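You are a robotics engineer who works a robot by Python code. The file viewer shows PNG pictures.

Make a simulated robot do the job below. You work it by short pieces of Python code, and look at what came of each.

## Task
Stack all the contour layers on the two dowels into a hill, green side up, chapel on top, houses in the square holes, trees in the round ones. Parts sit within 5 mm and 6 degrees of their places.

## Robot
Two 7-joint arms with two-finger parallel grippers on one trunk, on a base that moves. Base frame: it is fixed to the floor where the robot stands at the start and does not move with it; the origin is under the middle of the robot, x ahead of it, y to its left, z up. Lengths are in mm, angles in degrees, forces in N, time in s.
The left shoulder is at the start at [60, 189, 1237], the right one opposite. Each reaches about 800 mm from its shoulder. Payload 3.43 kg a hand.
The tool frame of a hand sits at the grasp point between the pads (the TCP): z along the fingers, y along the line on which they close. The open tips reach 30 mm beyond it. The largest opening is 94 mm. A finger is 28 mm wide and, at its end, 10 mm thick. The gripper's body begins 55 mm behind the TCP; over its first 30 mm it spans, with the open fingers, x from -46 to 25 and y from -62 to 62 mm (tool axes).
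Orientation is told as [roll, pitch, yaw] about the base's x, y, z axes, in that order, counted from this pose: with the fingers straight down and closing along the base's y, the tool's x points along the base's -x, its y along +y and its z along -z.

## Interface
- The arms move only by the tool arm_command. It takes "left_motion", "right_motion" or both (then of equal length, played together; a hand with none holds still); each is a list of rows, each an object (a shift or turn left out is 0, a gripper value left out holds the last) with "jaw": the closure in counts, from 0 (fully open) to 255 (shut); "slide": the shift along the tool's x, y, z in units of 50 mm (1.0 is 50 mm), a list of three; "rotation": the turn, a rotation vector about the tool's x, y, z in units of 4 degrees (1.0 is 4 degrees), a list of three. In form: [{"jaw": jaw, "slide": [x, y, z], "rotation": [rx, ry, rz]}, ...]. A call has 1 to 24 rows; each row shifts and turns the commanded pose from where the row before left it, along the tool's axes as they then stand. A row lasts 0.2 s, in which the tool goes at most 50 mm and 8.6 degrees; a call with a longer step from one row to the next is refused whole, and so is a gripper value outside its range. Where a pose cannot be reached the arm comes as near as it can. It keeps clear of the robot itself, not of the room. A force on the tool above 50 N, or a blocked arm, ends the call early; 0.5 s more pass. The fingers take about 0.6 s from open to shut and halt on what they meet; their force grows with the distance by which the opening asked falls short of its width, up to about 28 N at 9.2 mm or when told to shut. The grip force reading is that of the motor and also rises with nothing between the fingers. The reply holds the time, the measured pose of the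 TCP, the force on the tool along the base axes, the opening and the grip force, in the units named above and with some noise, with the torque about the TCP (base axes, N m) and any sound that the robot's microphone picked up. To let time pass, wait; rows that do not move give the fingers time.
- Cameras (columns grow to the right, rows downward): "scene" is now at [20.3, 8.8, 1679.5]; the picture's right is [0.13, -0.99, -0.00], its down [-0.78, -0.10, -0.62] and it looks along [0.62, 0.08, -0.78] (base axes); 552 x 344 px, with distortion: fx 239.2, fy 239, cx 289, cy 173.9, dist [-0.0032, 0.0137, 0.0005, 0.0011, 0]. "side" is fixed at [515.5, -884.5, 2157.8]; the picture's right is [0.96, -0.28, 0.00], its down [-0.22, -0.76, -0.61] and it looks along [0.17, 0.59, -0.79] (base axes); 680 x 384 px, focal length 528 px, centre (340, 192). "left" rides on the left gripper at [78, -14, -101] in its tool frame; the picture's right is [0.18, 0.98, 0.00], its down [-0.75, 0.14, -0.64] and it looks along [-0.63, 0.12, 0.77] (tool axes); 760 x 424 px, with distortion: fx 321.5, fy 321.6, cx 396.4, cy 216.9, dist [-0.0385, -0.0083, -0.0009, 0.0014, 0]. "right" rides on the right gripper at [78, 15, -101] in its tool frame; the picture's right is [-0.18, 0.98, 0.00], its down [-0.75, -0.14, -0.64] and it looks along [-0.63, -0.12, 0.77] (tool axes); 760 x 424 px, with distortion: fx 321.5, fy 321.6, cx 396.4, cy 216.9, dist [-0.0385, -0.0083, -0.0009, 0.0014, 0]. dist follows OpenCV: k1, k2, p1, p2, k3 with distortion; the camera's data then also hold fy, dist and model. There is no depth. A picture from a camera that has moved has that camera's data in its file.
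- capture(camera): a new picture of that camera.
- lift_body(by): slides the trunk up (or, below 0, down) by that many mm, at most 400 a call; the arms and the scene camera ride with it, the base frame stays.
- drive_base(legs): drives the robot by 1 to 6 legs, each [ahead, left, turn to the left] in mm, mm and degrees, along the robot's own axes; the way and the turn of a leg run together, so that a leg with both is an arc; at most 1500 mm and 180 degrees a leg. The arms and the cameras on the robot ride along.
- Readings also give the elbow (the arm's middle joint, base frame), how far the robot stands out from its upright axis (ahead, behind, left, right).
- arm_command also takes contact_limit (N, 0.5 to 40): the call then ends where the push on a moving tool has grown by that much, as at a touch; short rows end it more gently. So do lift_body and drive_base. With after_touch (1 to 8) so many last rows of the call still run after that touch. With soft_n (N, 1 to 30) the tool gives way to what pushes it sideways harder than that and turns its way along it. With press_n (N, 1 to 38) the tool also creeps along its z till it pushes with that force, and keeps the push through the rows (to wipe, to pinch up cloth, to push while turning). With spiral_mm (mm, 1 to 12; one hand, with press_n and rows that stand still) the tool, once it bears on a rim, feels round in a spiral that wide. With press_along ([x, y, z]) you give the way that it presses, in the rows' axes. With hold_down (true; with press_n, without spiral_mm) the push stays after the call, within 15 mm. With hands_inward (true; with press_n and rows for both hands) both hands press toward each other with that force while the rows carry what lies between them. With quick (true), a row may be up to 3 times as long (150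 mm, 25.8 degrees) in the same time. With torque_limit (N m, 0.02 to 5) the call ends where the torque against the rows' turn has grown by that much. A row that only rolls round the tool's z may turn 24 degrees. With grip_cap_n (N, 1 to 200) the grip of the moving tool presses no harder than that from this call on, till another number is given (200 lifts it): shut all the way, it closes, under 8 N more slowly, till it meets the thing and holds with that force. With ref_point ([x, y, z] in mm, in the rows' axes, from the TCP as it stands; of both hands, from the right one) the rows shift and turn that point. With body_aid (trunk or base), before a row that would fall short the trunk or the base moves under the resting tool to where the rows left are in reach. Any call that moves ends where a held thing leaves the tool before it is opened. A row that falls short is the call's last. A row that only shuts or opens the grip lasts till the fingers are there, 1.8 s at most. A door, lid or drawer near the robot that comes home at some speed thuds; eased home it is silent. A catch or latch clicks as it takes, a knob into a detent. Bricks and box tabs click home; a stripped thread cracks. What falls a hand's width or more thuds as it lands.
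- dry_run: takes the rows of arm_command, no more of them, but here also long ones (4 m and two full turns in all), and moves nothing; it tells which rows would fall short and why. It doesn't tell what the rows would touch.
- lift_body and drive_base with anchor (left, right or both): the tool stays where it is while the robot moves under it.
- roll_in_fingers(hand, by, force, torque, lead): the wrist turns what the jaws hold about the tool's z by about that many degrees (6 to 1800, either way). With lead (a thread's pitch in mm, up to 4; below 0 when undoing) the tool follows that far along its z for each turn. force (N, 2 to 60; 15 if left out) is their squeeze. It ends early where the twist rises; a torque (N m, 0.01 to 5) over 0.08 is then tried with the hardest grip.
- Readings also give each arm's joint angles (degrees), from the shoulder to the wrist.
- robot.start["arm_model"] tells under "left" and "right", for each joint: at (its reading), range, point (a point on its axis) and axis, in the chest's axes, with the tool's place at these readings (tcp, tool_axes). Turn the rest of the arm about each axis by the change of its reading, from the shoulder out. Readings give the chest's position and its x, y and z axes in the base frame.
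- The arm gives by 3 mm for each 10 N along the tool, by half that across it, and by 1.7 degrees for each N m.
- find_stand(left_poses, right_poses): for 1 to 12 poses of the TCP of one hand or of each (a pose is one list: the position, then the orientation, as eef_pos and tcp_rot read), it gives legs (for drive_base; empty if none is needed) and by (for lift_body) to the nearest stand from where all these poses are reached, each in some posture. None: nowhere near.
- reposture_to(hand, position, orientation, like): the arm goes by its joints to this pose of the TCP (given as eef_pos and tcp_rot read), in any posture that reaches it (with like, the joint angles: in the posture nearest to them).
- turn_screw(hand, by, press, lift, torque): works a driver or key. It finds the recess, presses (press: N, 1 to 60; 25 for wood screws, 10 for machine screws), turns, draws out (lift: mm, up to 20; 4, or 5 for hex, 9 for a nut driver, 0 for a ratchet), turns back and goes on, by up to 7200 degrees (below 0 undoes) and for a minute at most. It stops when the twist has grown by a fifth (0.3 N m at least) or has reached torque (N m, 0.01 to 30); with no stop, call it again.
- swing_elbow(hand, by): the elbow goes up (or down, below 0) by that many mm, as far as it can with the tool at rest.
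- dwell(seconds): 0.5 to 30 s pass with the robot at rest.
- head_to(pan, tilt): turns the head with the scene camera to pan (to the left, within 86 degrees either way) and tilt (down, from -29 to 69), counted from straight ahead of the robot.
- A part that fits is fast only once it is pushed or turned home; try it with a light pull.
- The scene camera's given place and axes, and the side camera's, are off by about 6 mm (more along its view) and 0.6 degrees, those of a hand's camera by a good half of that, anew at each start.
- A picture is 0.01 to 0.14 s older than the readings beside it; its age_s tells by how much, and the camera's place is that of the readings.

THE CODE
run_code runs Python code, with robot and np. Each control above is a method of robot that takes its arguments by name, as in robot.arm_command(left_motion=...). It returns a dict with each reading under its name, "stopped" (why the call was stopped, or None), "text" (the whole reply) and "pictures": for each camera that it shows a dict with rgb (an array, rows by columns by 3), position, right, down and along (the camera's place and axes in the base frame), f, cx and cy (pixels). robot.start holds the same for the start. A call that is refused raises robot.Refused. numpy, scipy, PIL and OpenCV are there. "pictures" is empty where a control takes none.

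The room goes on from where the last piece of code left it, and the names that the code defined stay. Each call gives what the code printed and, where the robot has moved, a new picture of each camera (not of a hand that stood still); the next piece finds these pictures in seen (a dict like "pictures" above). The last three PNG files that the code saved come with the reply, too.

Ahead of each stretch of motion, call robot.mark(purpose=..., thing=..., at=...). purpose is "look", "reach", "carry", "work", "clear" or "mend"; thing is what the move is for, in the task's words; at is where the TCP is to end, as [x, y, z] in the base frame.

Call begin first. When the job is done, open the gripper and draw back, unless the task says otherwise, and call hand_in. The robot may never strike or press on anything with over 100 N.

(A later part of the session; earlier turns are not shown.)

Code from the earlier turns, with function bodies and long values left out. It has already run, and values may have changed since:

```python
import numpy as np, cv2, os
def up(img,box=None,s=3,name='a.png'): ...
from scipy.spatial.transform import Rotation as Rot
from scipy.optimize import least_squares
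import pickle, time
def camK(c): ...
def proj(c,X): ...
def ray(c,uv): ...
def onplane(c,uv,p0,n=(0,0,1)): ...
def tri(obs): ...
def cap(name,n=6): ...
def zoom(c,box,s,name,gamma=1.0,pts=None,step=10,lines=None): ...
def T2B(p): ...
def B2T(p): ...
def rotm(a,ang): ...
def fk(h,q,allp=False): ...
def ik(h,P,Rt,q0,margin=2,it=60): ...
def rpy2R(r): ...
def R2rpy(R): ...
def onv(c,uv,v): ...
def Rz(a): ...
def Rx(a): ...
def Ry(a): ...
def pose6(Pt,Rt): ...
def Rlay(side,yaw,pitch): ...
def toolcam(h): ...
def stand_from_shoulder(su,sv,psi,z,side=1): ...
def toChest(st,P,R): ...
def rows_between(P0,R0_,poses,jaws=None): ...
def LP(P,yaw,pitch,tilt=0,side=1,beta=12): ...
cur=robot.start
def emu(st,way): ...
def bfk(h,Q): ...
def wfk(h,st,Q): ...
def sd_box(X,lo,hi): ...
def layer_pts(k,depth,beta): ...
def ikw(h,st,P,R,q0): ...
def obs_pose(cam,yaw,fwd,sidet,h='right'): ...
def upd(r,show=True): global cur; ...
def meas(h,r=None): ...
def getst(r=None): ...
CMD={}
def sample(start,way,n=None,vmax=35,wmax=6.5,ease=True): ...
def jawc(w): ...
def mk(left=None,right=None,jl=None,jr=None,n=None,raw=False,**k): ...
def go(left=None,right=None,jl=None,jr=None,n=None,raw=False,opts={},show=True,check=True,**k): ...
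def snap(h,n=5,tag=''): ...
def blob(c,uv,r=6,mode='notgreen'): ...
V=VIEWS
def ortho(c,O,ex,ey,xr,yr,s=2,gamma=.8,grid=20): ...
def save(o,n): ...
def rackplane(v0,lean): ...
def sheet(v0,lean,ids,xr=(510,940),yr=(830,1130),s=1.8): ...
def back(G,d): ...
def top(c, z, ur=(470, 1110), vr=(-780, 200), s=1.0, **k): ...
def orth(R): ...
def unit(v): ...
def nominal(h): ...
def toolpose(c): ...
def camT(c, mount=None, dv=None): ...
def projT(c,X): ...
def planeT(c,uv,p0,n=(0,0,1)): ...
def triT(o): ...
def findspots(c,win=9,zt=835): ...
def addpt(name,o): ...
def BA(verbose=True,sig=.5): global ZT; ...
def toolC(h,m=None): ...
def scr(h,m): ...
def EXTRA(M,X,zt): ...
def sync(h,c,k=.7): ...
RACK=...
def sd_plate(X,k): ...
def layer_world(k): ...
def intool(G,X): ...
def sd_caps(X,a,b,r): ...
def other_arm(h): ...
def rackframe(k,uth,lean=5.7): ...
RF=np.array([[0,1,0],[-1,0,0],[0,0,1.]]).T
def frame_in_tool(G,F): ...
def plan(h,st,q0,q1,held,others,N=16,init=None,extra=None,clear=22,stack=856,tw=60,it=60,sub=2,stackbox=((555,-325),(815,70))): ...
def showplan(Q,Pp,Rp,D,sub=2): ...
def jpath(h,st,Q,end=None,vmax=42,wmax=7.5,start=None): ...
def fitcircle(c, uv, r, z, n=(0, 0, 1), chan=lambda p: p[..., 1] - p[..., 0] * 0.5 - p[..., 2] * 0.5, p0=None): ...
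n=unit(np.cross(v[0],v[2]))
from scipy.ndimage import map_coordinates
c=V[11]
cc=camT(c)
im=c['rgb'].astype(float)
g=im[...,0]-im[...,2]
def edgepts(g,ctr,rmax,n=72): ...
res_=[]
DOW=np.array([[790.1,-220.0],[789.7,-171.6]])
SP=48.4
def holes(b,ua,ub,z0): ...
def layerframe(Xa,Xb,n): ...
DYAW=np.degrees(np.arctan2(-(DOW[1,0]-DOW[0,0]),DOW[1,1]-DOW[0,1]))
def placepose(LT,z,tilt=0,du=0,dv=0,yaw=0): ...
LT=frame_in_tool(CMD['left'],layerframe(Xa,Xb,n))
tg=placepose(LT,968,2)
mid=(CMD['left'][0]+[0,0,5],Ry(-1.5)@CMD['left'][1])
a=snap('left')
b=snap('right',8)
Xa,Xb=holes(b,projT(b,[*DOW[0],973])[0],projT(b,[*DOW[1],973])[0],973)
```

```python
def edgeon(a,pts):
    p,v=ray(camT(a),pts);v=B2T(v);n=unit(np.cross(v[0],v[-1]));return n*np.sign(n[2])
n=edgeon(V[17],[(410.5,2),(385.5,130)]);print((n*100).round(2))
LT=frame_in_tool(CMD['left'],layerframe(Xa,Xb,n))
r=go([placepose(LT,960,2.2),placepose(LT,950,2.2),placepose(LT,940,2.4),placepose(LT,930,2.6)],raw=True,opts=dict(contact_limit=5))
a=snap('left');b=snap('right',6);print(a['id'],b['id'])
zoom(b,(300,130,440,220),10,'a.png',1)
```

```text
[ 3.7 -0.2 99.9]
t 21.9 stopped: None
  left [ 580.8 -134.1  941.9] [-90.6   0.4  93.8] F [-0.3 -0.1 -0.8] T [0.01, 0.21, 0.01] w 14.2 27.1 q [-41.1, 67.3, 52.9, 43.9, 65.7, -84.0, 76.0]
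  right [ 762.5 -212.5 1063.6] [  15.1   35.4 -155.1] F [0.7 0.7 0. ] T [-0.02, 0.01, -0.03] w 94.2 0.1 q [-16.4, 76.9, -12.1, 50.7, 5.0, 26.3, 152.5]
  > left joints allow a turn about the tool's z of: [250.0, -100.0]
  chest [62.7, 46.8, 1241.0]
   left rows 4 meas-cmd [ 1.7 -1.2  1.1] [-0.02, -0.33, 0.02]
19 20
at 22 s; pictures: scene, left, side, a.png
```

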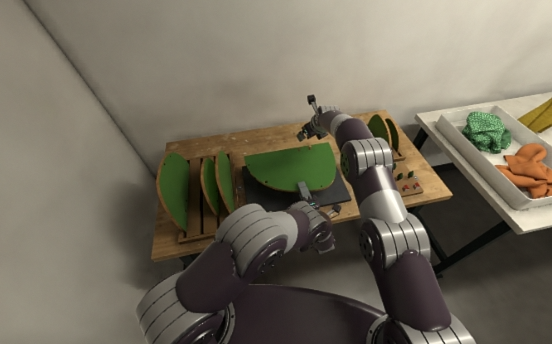

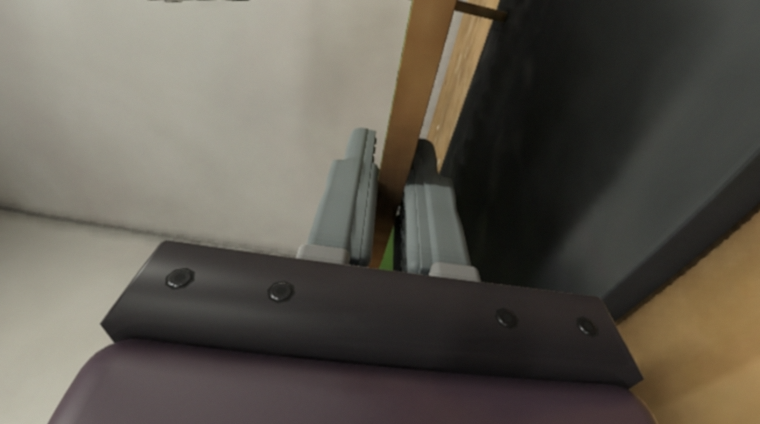

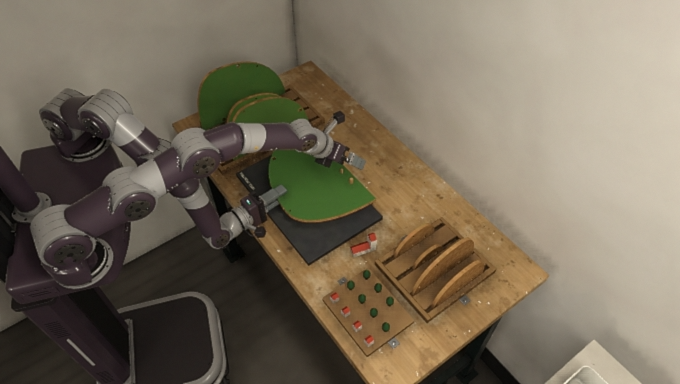

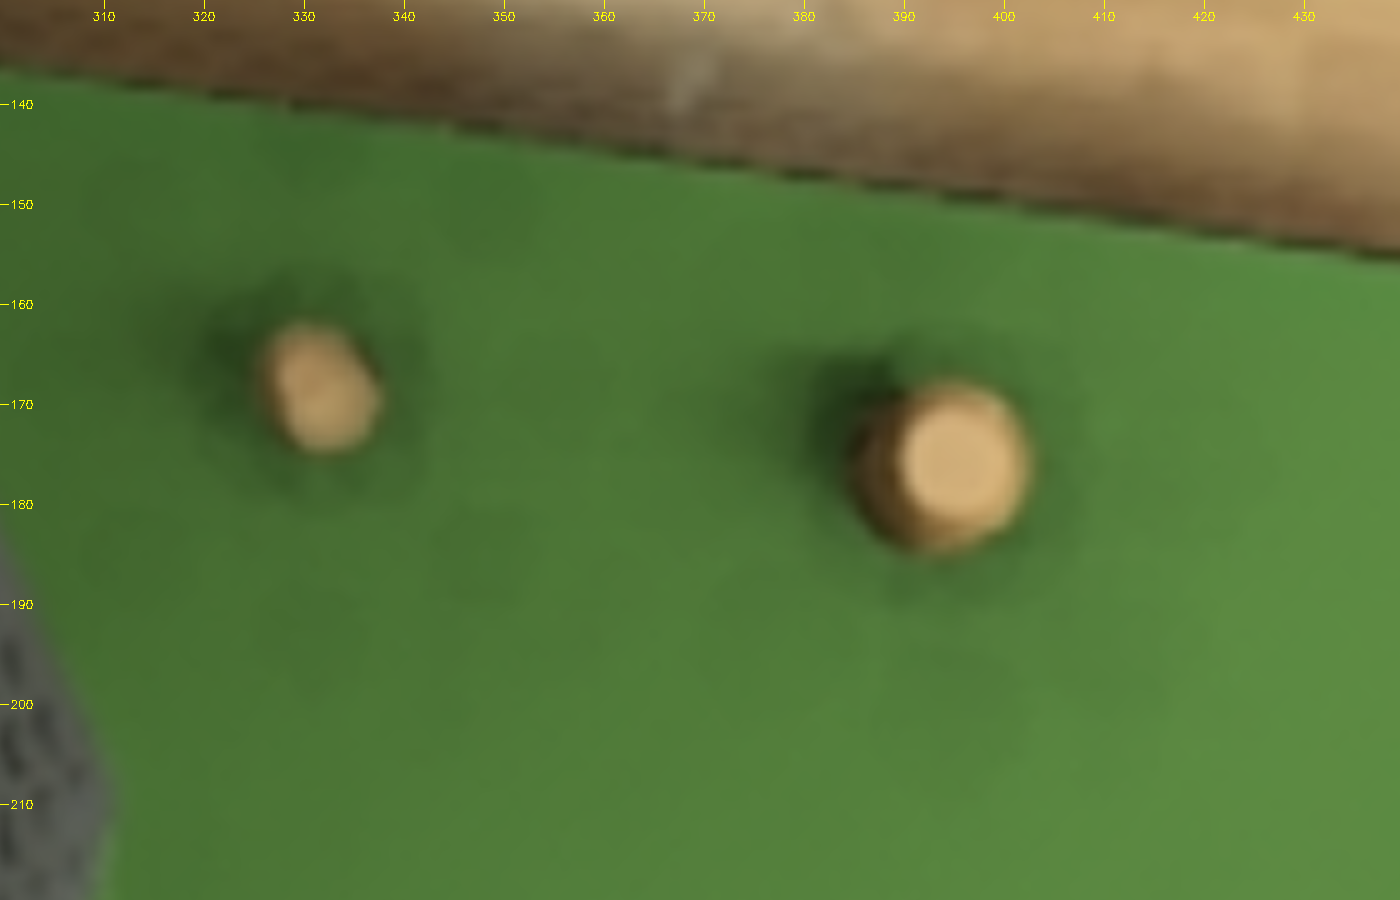

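```python
low=placepose(LT,877,4.0);print(low[0])
r=go([placepose(LT,912,3),placepose(LT,894,3.5),placepose(LT,883,3.9),low],raw=True,opts=dict(contact_limit=5))
a=snap('left');s=snap('side');print(a['id'])
zoom(s,(180,130,400,290),6,'a.png',.8)
```

```text
[ 579.4 -132.9  893. ]
t 24.3 stopped: None
  left [ 580.1 -134.5  893. ] [-89.1   0.7  93.9] F [ 0.6 -0.  -1.8] T [0.01, 0.19, 0.0] w 14.2 28.4 q [-41.1, 79.1, 47.4, 36.7, 66.2, -82.2, 75.4]
  right [ 762.4 -212.5 1063.5] [  15.1   35.4 -155.1] F [-0.1  0.5 -0.4] T [0.01, -0.01, -0.03] w 94.2 0.0 q [-16.3, 77.1, -12.1, 50.6, 5.0, 26.4, 152.5]
  > left joints allow a turn about the tool's z of: [250.0, -100.0]
  chest [62.4, 46.8, 1241.0]
   left rows 4 meas-cmd [ 0.7 -1.6  0. ] [-0.41, -0.25, 0.11]
21
at 24 s; pictures: scene, left, side, a.png
```

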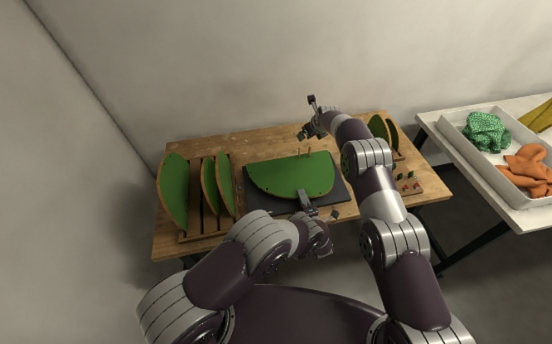

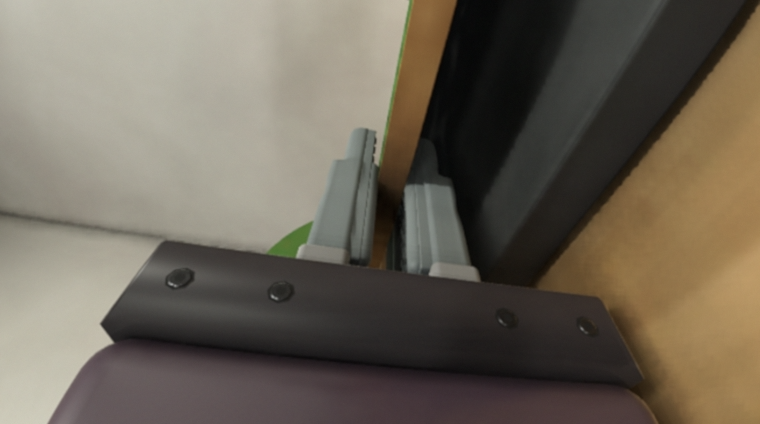

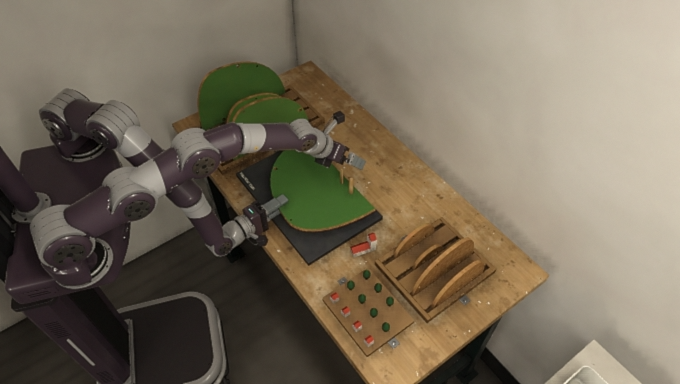

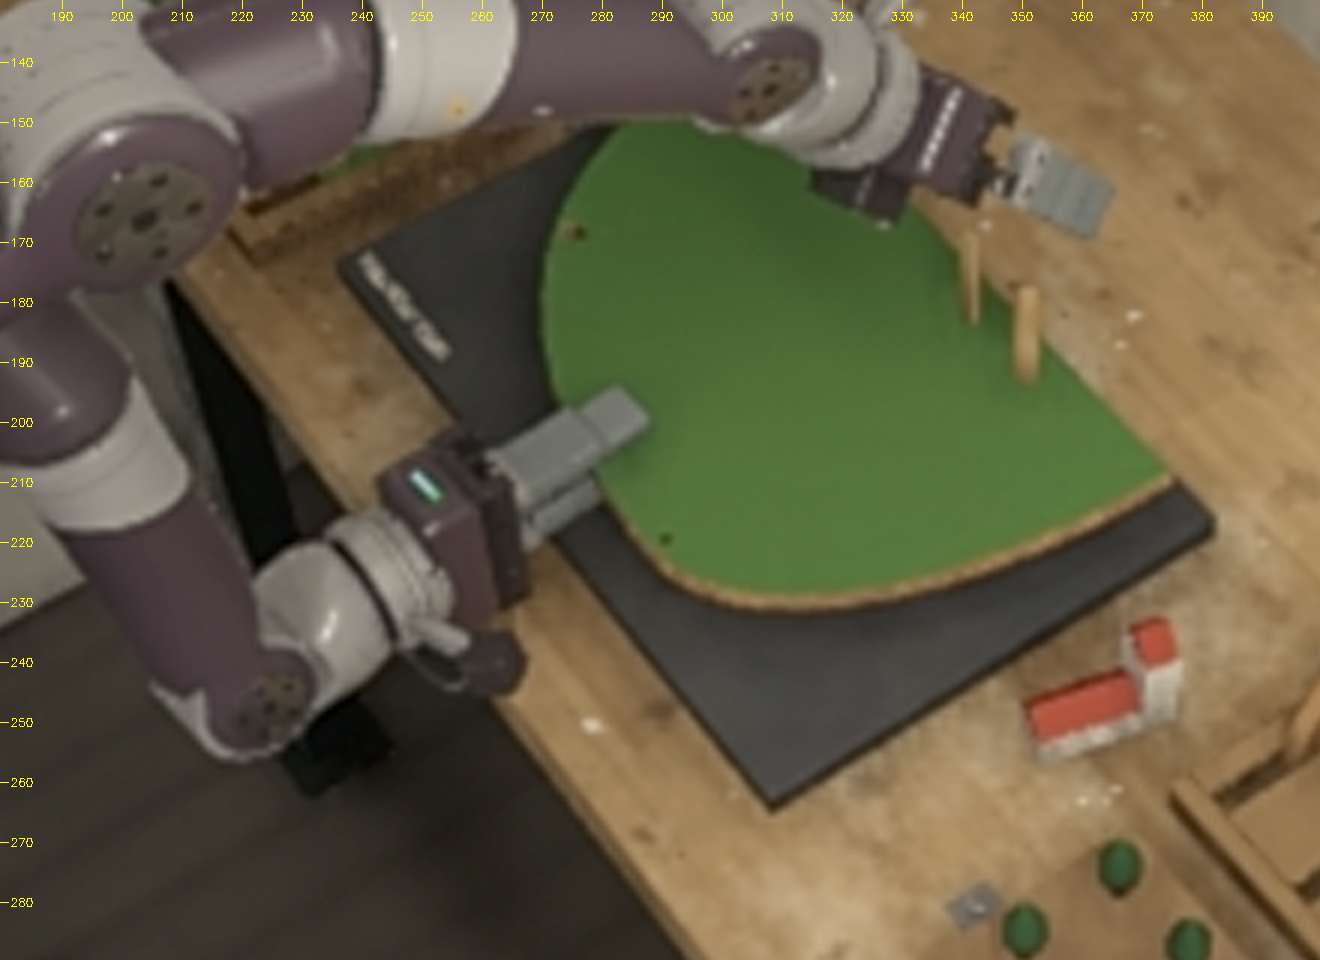

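```python
out=back(low,46)
robot.mark(purpose='clear',thing='largest contour layer',at=list(T2B(out[0])))
r=go([low,low,back(low,12),back(low,30),out],jl=[jawc(24),jawc(36),None,None,None],raw=True)
a=snap('left');b=snap('right',6);s=snap('side');e=snap('scene');print(a['id'],b['id'],s['id'],e['id'])
findspots(b);findspots(s);BA(False)
save(np.vstack([top(camT(b),866,(530,860),(-360,120),3,grid=20),top(camT(s),866,(530,860),(-360,120),3,grid=20)]),'a.png')
save(np.vstack([ortho(camT(V[i]),*rackplane(317,5.7),(510,940),(830,1130),2.5) for i in (s['id'],7)]),'b.png')
```

```text
t 25.9 stopped: None
  left [ 534.6 -137.7  894.4] [-88.9   0.3  93.8] F [ 0.3 -0.3  0.1] T [-0.0, 0.05, 0.03] w 35.9 0.0 q [-47.7, 76.2, 50.8, 39.4, 72.3, -84.8, 77.5]
  right [ 762.4 -212.6 1063.5] [  15.1   35.4 -155.1] F [-0.1  0.3  0.2] T [-0.0, -0.03, -0.01] w 94.2 0.0 q [-16.3, 77.1, -12.1, 50.5, 5.0, 26.4, 152.5]
  > left joints allow a turn about the tool's z of: [260.0, -70.0]
  chest [62.3, 46.7, 1241.1]
   left rows 5 meas-cmd [ 1.1 -1.8  0.5] [-0.03, -0.02, 0.01]
23 24 25 26
at 26 s; pictures: scene, left, side, a.png, b.png
```

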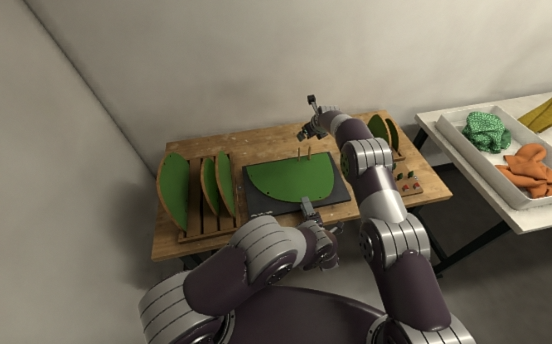

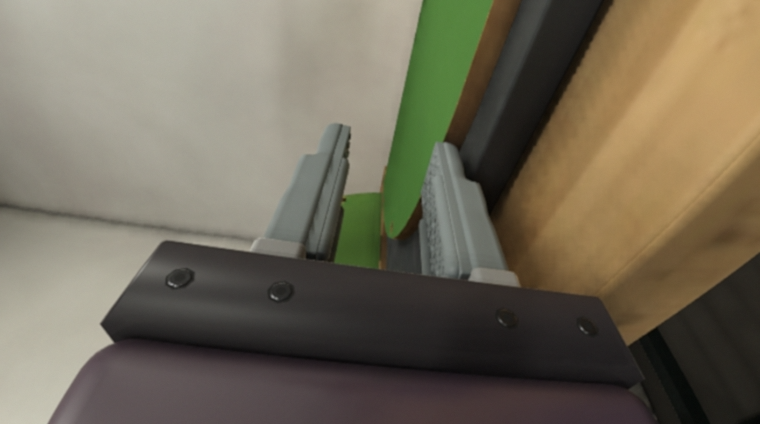

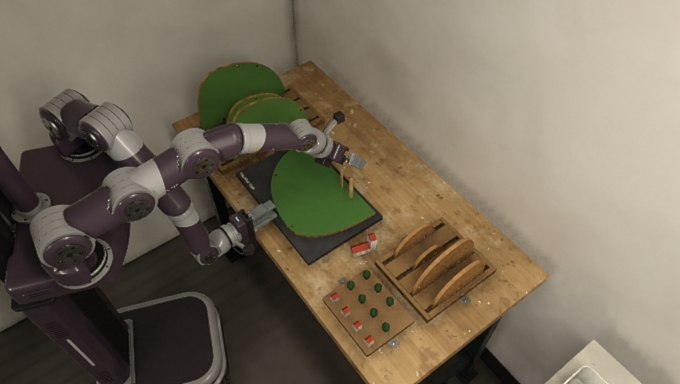

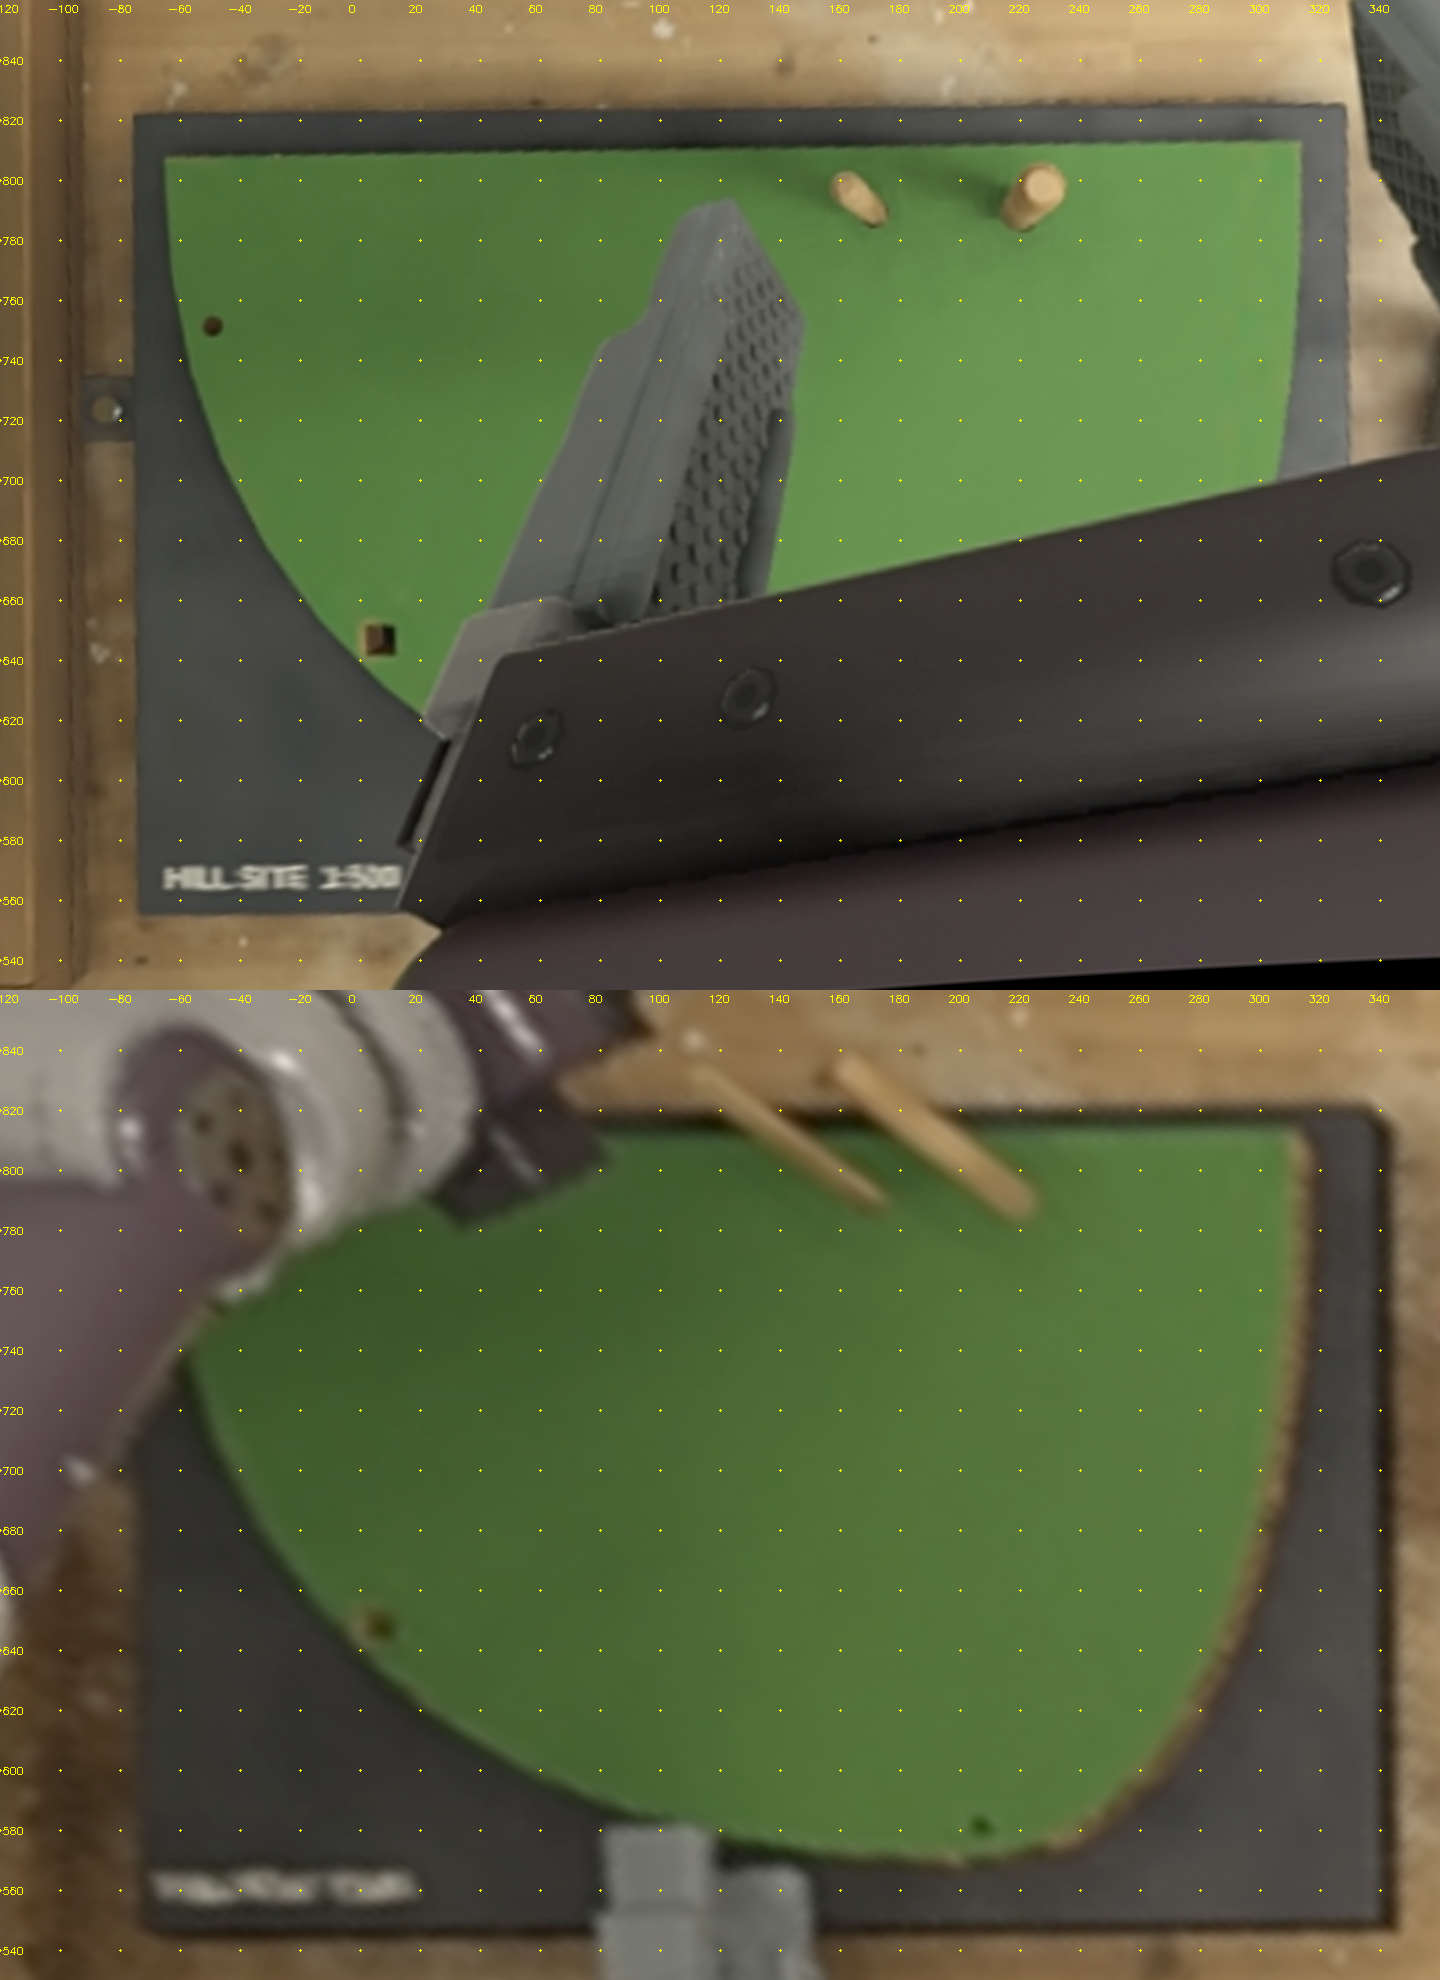

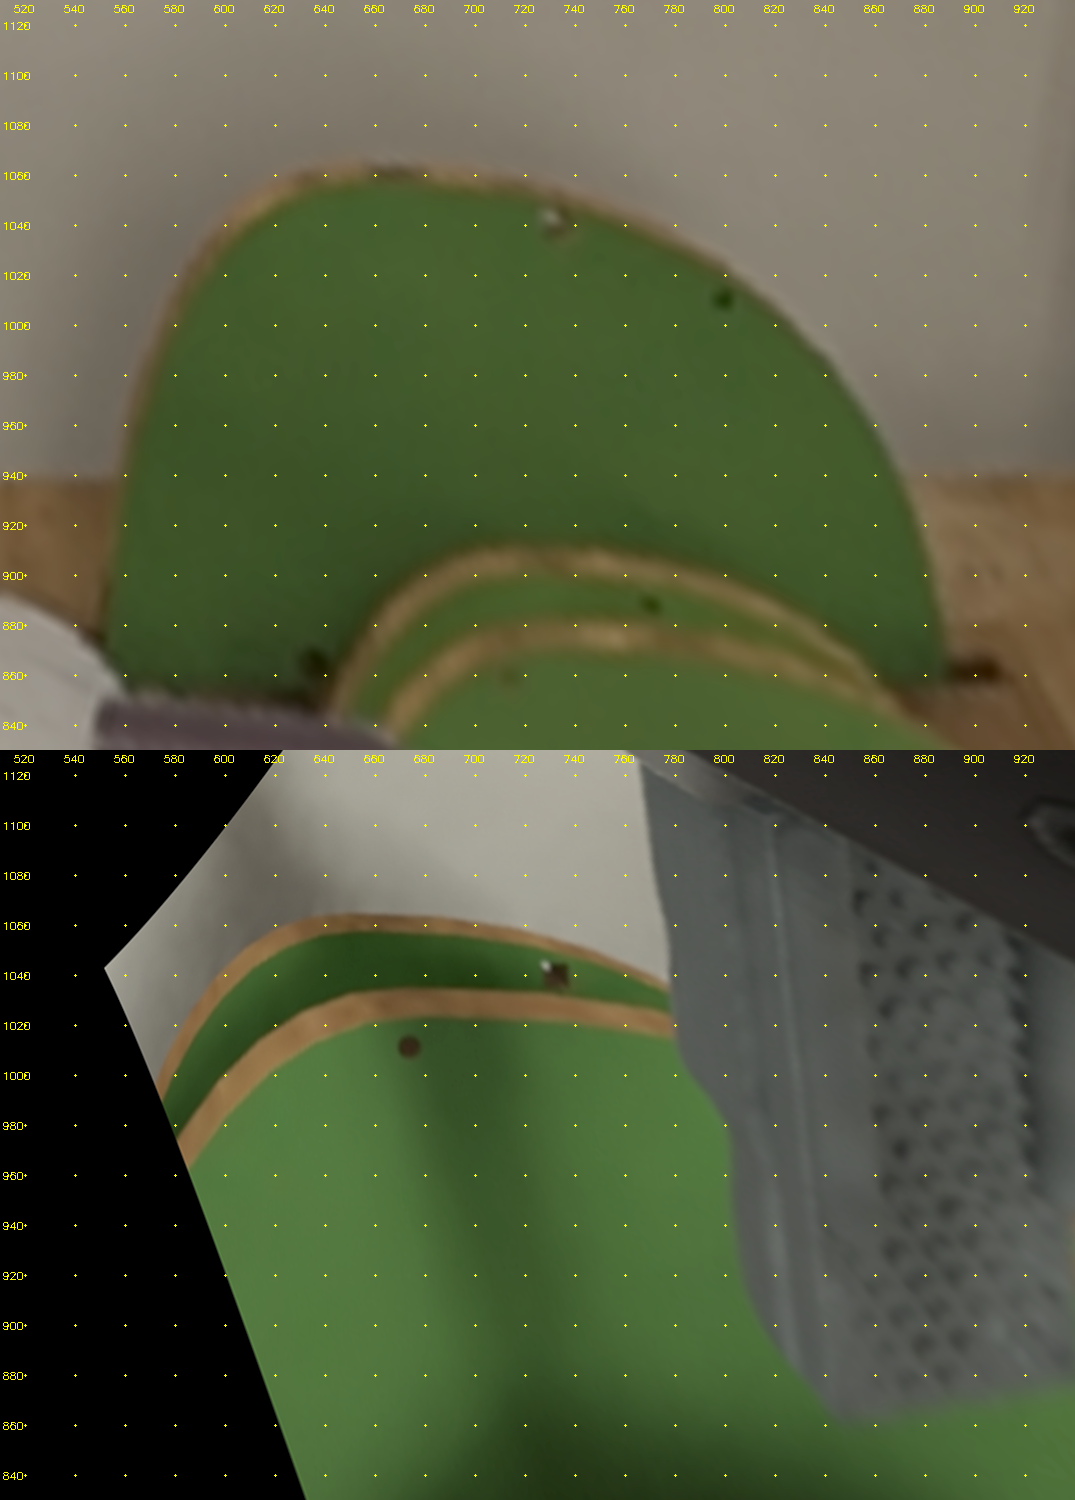

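```python
print('rib start',onplane(toolC('left'),[(265,194),(271,199),(240,248)],(-14,0,0),(1,0,0)),onplane(toolC('left'),[(373,163),(378,172)],(14,0,0),(1,0,0)))
RACK[2]=(551,660,890,322,1057,1)
def grip(k,u,ztop,depth,beta,lean=5.7):
    sd=RACK[k][5];R=Rlay(sd,0,lean)@Ry(-beta);E_=np.array([u,RACK[k][3]+sd*.1*(ztop-866),ztop]);return E_-R[:,2]*(30-depth),R
G2=grip(2,698,1054,20,11);pre=back(G2,45);print(G2[0],pre[0])
st=getst();oa=other_arm('right')
qa,e=ikw('left',st,*CMD['left'],cur['left_joint angles']);qb,e2=ikw('left',st,*back(G2,60),[35,43,3,79,12,45,-22]);print(qa,e,qb,e2)
initr=[qa,[-40,60,40,70,65,-85,75],[-25,40,30,95,40,-65,70],[-8,25,20,105,12,-35,55],[8,20,12,105,0,-5,35],[22,25,6,98,2,22,8],qb]
def planr(*a,**k):
    t0=time.time();o=plan(*a,**k);showplan(*o);print(round(time.time()-t0),'s');return o
Q,Pp,Rp,D=planr('left',st,qa,qb,None,[2,3,4],12,initr,extra=[oa],stack=866,clear=30)
path=jpath('left',st,Q,back(G2,60));print(len(path));print(robot.dry_run(left_motion=rows_between(*CMD['left'],path))['text'])
```

```text
rib start [[-14.  -50.2  10.5]
 [-14.  -46.9   7.8]
 [-14.  -49.  -21.3]] [[14.  -7.3  3. ]
 [14.  -5.2 -2.5]]
[ 696.1  341.8 1063.8] [ 687.5  346.2 1107.7]
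[-47.7  77.1  50.5  39.   72.3 -84.7  77.4] 0.024229613620140644 [ 42.6  42.5   2.6  78.9  12.6  48.5 -29.7] 0.05404586102668923
[-48.  77.  50.  39.  72. -85.  77.] [ 534. -136.  894.] [100.   7.  -2.] [  -2.   -1. -100.] 17 3
[-42.  56.  57.  58.  63. -78.  75.] [ 560. -120.  946.] [ 99.   0. -14.] [-14.  11. -98.] 16 3
[-34.  41.  59.  73.  52. -70.  71.] [584. -95. 983.] [ 96.  -6. -26.] [-24.  24. -94.] 66 3
[-25.  30.  58.  84.  40. -61.  65.] [ 606.  -64. 1010.] [ 92. -11. -38.] [-31.  37. -88.] 100 10
[-15.  23.  54.  92.  28. -52.  59.] [ 625.  -28. 1031.] [ 86. -15. -48.] [-35.  50. -79.] 114 1
[ -5.  18.  50.  97.  17. -41.  52.] [ 640.   13. 1047.] [ 80. -17. -58.] [-37.  63. -69.] 87 1
[  3.  17.  44. 100.   8. -28.  45.] [ 654.   56. 1060.] [ 73. -15. -67.] [-36.  75. -56.] 75 1
[ 10.  17.  37. 100.   2. -15.  37.] [ 664.  102. 1073.] [ 64. -10. -76.] [-35.  84. -41.] 57 1
[16. 19. 31. 99. -0. -2. 27.] [ 673.  150. 1084.] [ 55.  -4. -84.] [-32.  91. -25.] 30 1
[22. 23. 24. 96.  1. 11. 15.] [ 680.  198. 1095.] [ 44.   1. -90.] [-28.  95. -12.] 35 1
[29. 28. 17. 91.  4. 24.  1.] [ 684.  247. 1105.] [ 34.   2. -94.] [-21.  98.  -5.] 70 2
[ 35.  35.  10.  86.   8.  36. -15.] [ 686.  297. 1114.] [ 25.  -2. -97.] [-11.  99.  -5.] 51 0
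[ 43.  42.   3.  79.  13.  49. -30.] [ 685.  348. 1122.] [ 19. -10. -98.] [ -0. 100. -10.] 37 0
cost 910.1992125024173
6 s
18
every row is in reach
at 26 s; pictures: scene, side
```

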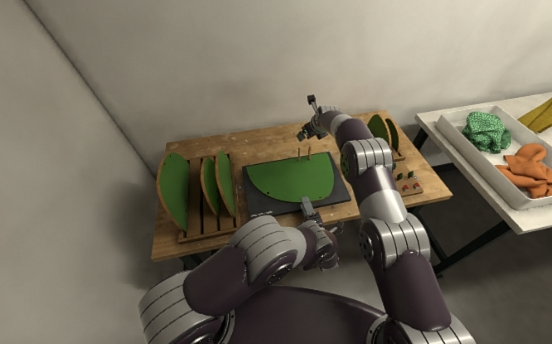

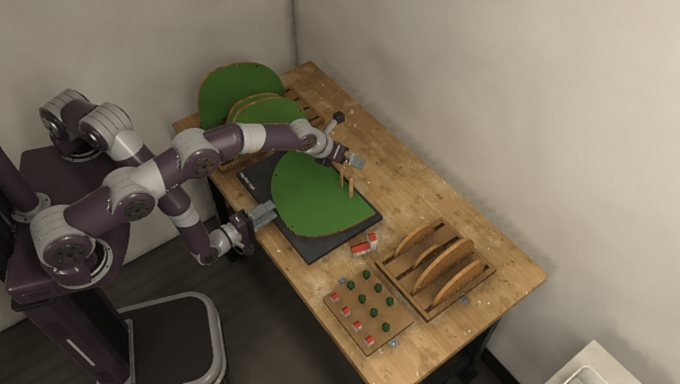

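```python
robot.mark(purpose='reach',thing='second contour layer',at=list(T2B(G2[0])))
r=go(path,raw=True)
a=snap('left');print(a['id'],findspots(a));BA(False);sync('left',a)
def rimlines(k,us,zs):
    sd=RACK[k][5];zs=np.array(zs,float);v=RACK[k][3]+sd*.1*(zs-866)
    return [np.c_[us,v-5,zs],np.c_[us,v+5,zs]]
zoom(a,(250,0,530,280),4,'a.png',.7,step=20,lines=[projT(a,X) for X in rimlines(2,[620,640,660,680,700,720,740,760,800],[1049,1055,1057,1056,1054,1051,1046,1039,1019])])
```

```text
t 30.5 stopped: None
  left [ 683.9  347.8 1124.1] [ -6.1 -11.1   1.1] F [-0.6 -0.8  0.1] T [0.01, -0.0, -0.01] w 35.9 0.1 q [42.8, 33.1, 21.7, 66.5, 12.5, 51.1, -29.4]
  right [ 765.  -210.1 1063.4] [  15.2   35.4 -155.1] F [ 0.5  0.1 -0.1] T [0.01, 0.03, 0.01] w 94.2 0.1 q [-16.3, 77.0, -12.1, 50.7, 5.1, 26.3, 152.4]
  > left joints allow a turn about the tool's z of: [140.0, -200.0]
  chest [62.3, 50.5, 1239.4]
   left rows 18 meas-cmd [-0.8  0.1  1.7] [-0.29, -0.16, -0.06]
27 6
at 30 s; pictures: scene, left, side, a.png
```

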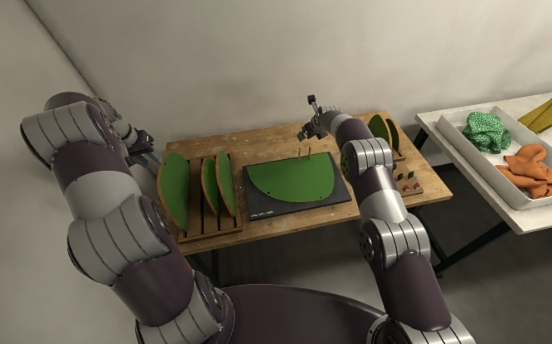

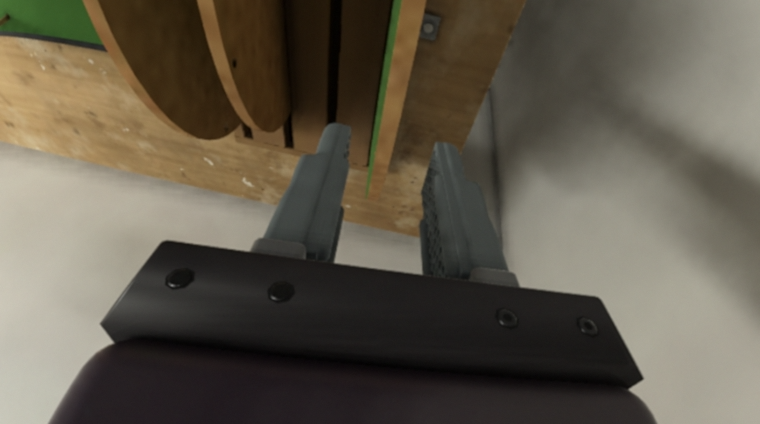

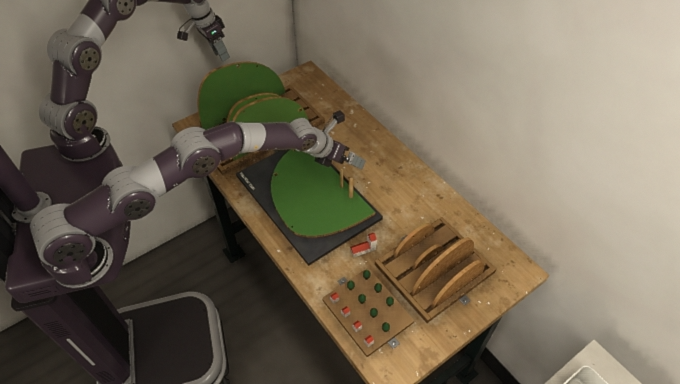

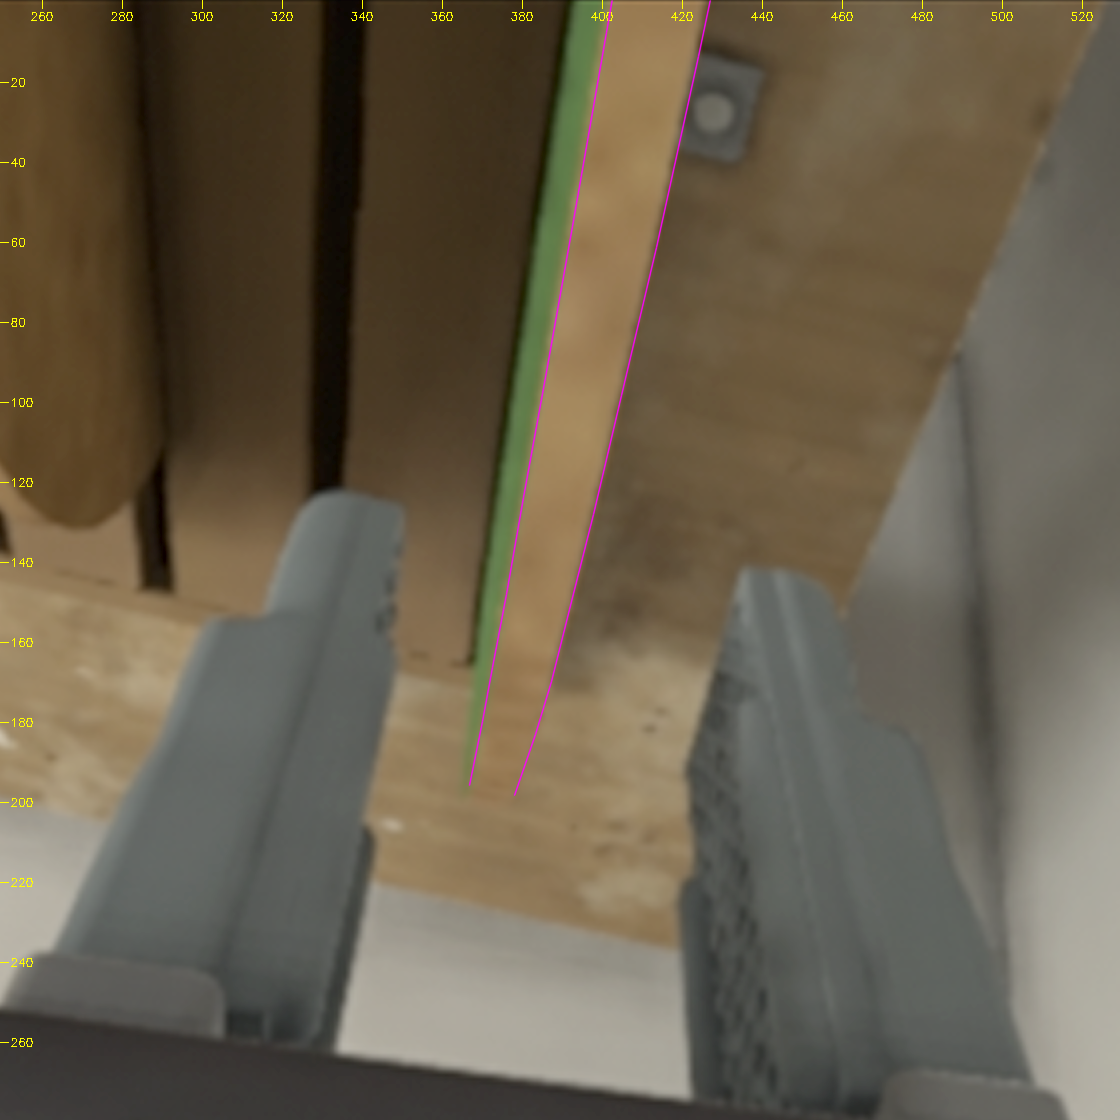

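```python
def pick(h,G,k,name,wopen=26):
    robot.mark(purpose='reach',thing=name,at=list(T2B(G[0])))
    w=sample(CMD[h],[back(G,25),G],vmax=20)
    kw=lambda w,j:{h:w,'j'+h[0]:j}
    r=go(raw=True,**kw(w+[G,G],[None]*(len(w)-1)+[jawc(wopen),255,255]))
    return r
def liftout(h,G,k,name,d=30):
    up=(G[0]+rackframe(k,0)[1][:,1]*d,G[1]);robot.mark(purpose='carry',thing=name,at=list(T2B(up[0])))
    return go(n=4,**{h:[up]})
r=pick('left',G2,2,'second contour layer');a=snap('left');print(a['id'])
def heldpts(G,k,droop=4):
    X=intool(G,layer_world(k));sd=RACK[k][5];return np.r_[X,(X-[0,0,15])@Rx(-sd*droop).T+[0,0,15]]
def mid_frame(k,uth):
    p,R=rackframe(k,uth);p=p+R[:,0]*SP/2-[0,0,1.5];return p,R
LT=frame_in_tool(G2,mid_frame(2,636));held=heldpts(G2,2);print(held[len(held)//2-20],held[-20])
up=(G2[0]+rackframe(2,0)[1][:,1]*30,G2[1]);hov=placepose(LT,976,0)
st=getst();oa=other_arm('right')
qa,e=ikw('left',st,*up,cur['left_joint angles']);qb,e2=ikw('left',st,*hov,[-43,72,24,69,76,-85,75]);print(e,e2)
Q1=np.array([[35,43,3,79,12,45,-22],[34,30,-2,94,6,46,1],[30,21,-5,104,4,42,26],[23,17,-5,112,0,22,53],[17,19,0,122,1,-10,71],[5,28,5,130,16,-47,77],[-15,43,10,130,38,-73,80],[-31,58,18,106,60,-84,80],[-43,72,24,69,76,-85,75]],float)
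Q,Pp,Rp,D=planr('left',st,qa,qb,held,[3,4],16,Q1,extra=[oa],stack=866,clear=20)
```

```text
t 32.6 stopped: None
  left [ 696.9  339.6 1065.3] [ -6.1 -10.8   1.2] F [-1.9  0.1  2.5] T [-0.11, 0.07, 0.01] w 9.9 28.0 q [41.5, 39.8, 23.6, 63.8, 13.4, 45.3, -29.5]
  right [ 764.5 -210.1 1063.6] [  15.2   35.4 -155.1] F [-0.3  0.6  0.3] T [0.02, 0.02, 0.02] w 94.2 0.0 q [-16.3, 77.0, -12.1, 50.6, 5.1, 26.3, 152.4]
  > left joints allow a turn about the tool's z of: [140.0, -200.0]
  chest [61.8, 50.1, 1239.4]
   left rows 7 meas-cmd [ 0.8 -2.2  1.5] [-0.29, 0.14, 0.04]
28
[101.   -0.  203.3] [101.   13.1 202.9]
0.0035271483860656126 0.006166161229063042
[ 41.  38.  22.  64.  12.  49. -28.] [ 696.  345. 1094.] [ 19. -10. -98.] [  0. 100. -10.] 17 2
[ 40.  30.  19.  72.  11.  47. -17.] [ 688.  330. 1142.] [ 24.  -7. -97.] [-16.  98. -11.] 39 2
[38. 24. 16. 79. 10. 47. -5.] [ 678.  314. 1188.] [ 28.  -5. -96.] [-31.  94. -14.] 47 1
[36. 19. 13. 84.  9. 47.  7.] [ 669.  295. 1228.] [ 32.  -3. -95.] [-44.  88. -18.] 26 1
[33. 15. 10. 88.  7. 46. 19.] [ 662.  273. 1256.] [ 37.  -1. -93.] [-55.  80. -23.] 25 0
[30. 12.  9. 93.  6. 42. 32.] [ 659.  246. 1269.] [ 42.  -1. -91.] [-64.  71. -30.] 19 0
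[25. 10.  9. 98.  5. 34. 43.] [ 661.  216. 1263.] [ 49.  -0. -87.] [-69.  62. -38.] 20 0
[ 21.   9.  10. 104.   2.  23.  54.] [ 666.  186. 1242.] [ 56.  -1. -83.] [-69.  55. -47.] 20 0
[ 17.  11.  13. 109.   0.   8.  62.] [ 673.  157. 1212.] [ 64.  -4. -77.] [-66.  50. -57.] 23 0
[ 13.  14.  16. 112.   1.  -8.  67.] [ 679.  126. 1177.] [ 71.  -8. -70.] [-60.  44. -67.] 31 0
[  8.  19.  20. 114.   7. -25.  69.] [ 682.   93. 1141.] [ 78. -11. -61.] [-54.  37. -76.] 46 0
[  1.  26.  23. 112.  17. -40.  69.] [ 682.   57. 1106.] [ 84. -10. -53.] [-48.  31. -82.] 38 9
[ -8.  34.  25. 108.  28. -53.  70.] [ 676.   16. 1075.] [ 90.  -5. -44.] [-41.  24. -88.] 20 3
[-18.  44.  27. 101.  41. -64.  72.] [ 664.  -28. 1047.] [ 94.   1. -33.] [-33.  19. -93.] 22 3
[-27.  54.  26.  90.  54. -72.  73.] [ 646.  -73. 1021.] [ 97.   7. -22.] [-22.  13. -97.] 20 3
[-36.  65.  24.  78.  65. -79.  73.] [ 621. -118.  998.] [ 99.  13. -10.] [-11.   7. -99.] 21 3
[-43.  77.  20.  62.  75. -85.  71.] [ 591. -161.  976.] [98. 20. -0.] [   0.   -0. -100.] 22 3
cost 935.4965938697749
26 s
at 33 s; pictures: scene, left, side
```

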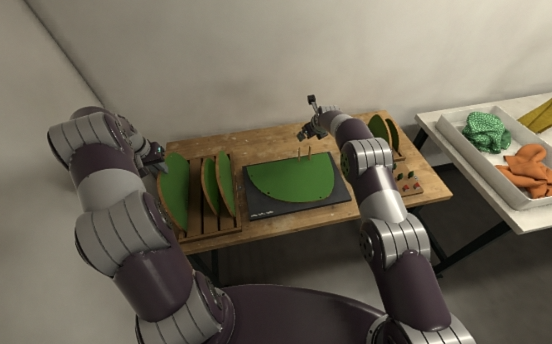

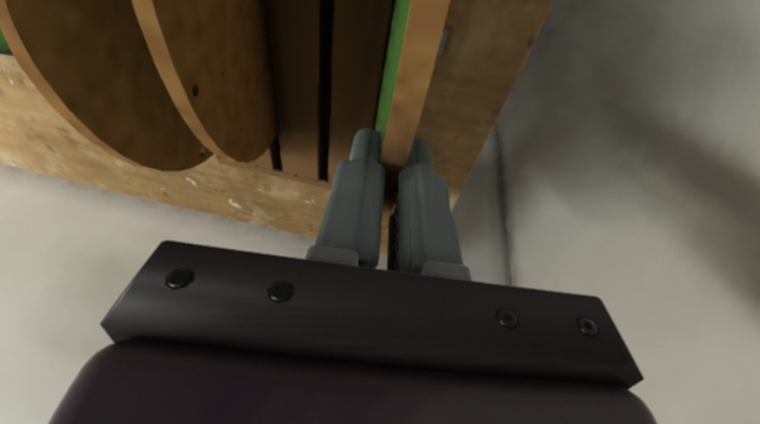

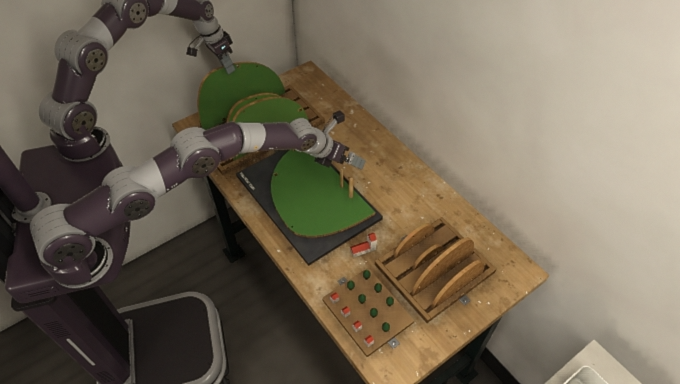

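```python
def dowel_clear(P,R,G,k,droop=4):
    tips=np.array([[*DOW[0],951],[*DOW[1],951],[*DOW[0],935],[*DOW[1],935]]);sd=RACK[k][5]
    Y=np.einsum('nji,nkj->nki',R,tips[None]-P[:,None]);Y2=(Y-[0,0,15])@Rx(-sd*droop)+[0,0,15]
    return np.minimum(sd_plate(Y@G[1].T+G[0],k),sd_plate(Y2@G[1].T+G[0],k)).min(1)
def dense(start,path,m=4):
    W=[start]+list(path);t=np.arange(len(W));s=np.linspace(0,t[-1],m*t[-1]+1);from scipy.spatial.transform import Slerp
    return np.array([np.interp(s,t,np.array([w[0] for w in W])[:,j]) for j in range(3)]).T,Slerp(t,Rot.from_matrix([w[1] for w in W]))(s).as_matrix()
path=jpath('left',st,Q,hov,start=up);P_,R_=dense(up,path);print(len(path),dowel_clear(P_,R_,G2,2)[-30:].round(0),dowel_clear(P_,R_,G2,2,0)[-30:].round(0))
```

```text
21 [31. 26. 20. 15.  9.  4.  4.  5.  6.  6.  7.  7.  4.  1.  2.  2.  3.  3.  4.  5.  5.  6.  7.  7.  8.  8.  8.  8.  8.  8.] [31. 27. 22. 18. 14. 13. 14. 14. 15. 16. 16. 14. 10. 10. 11. 11. 12. 13. 14. 15. 15. 16. 17. 18. 19. 20. 20. 20. 20. 20.]
at 33 s; pictures: none, as the robot has not moved
```

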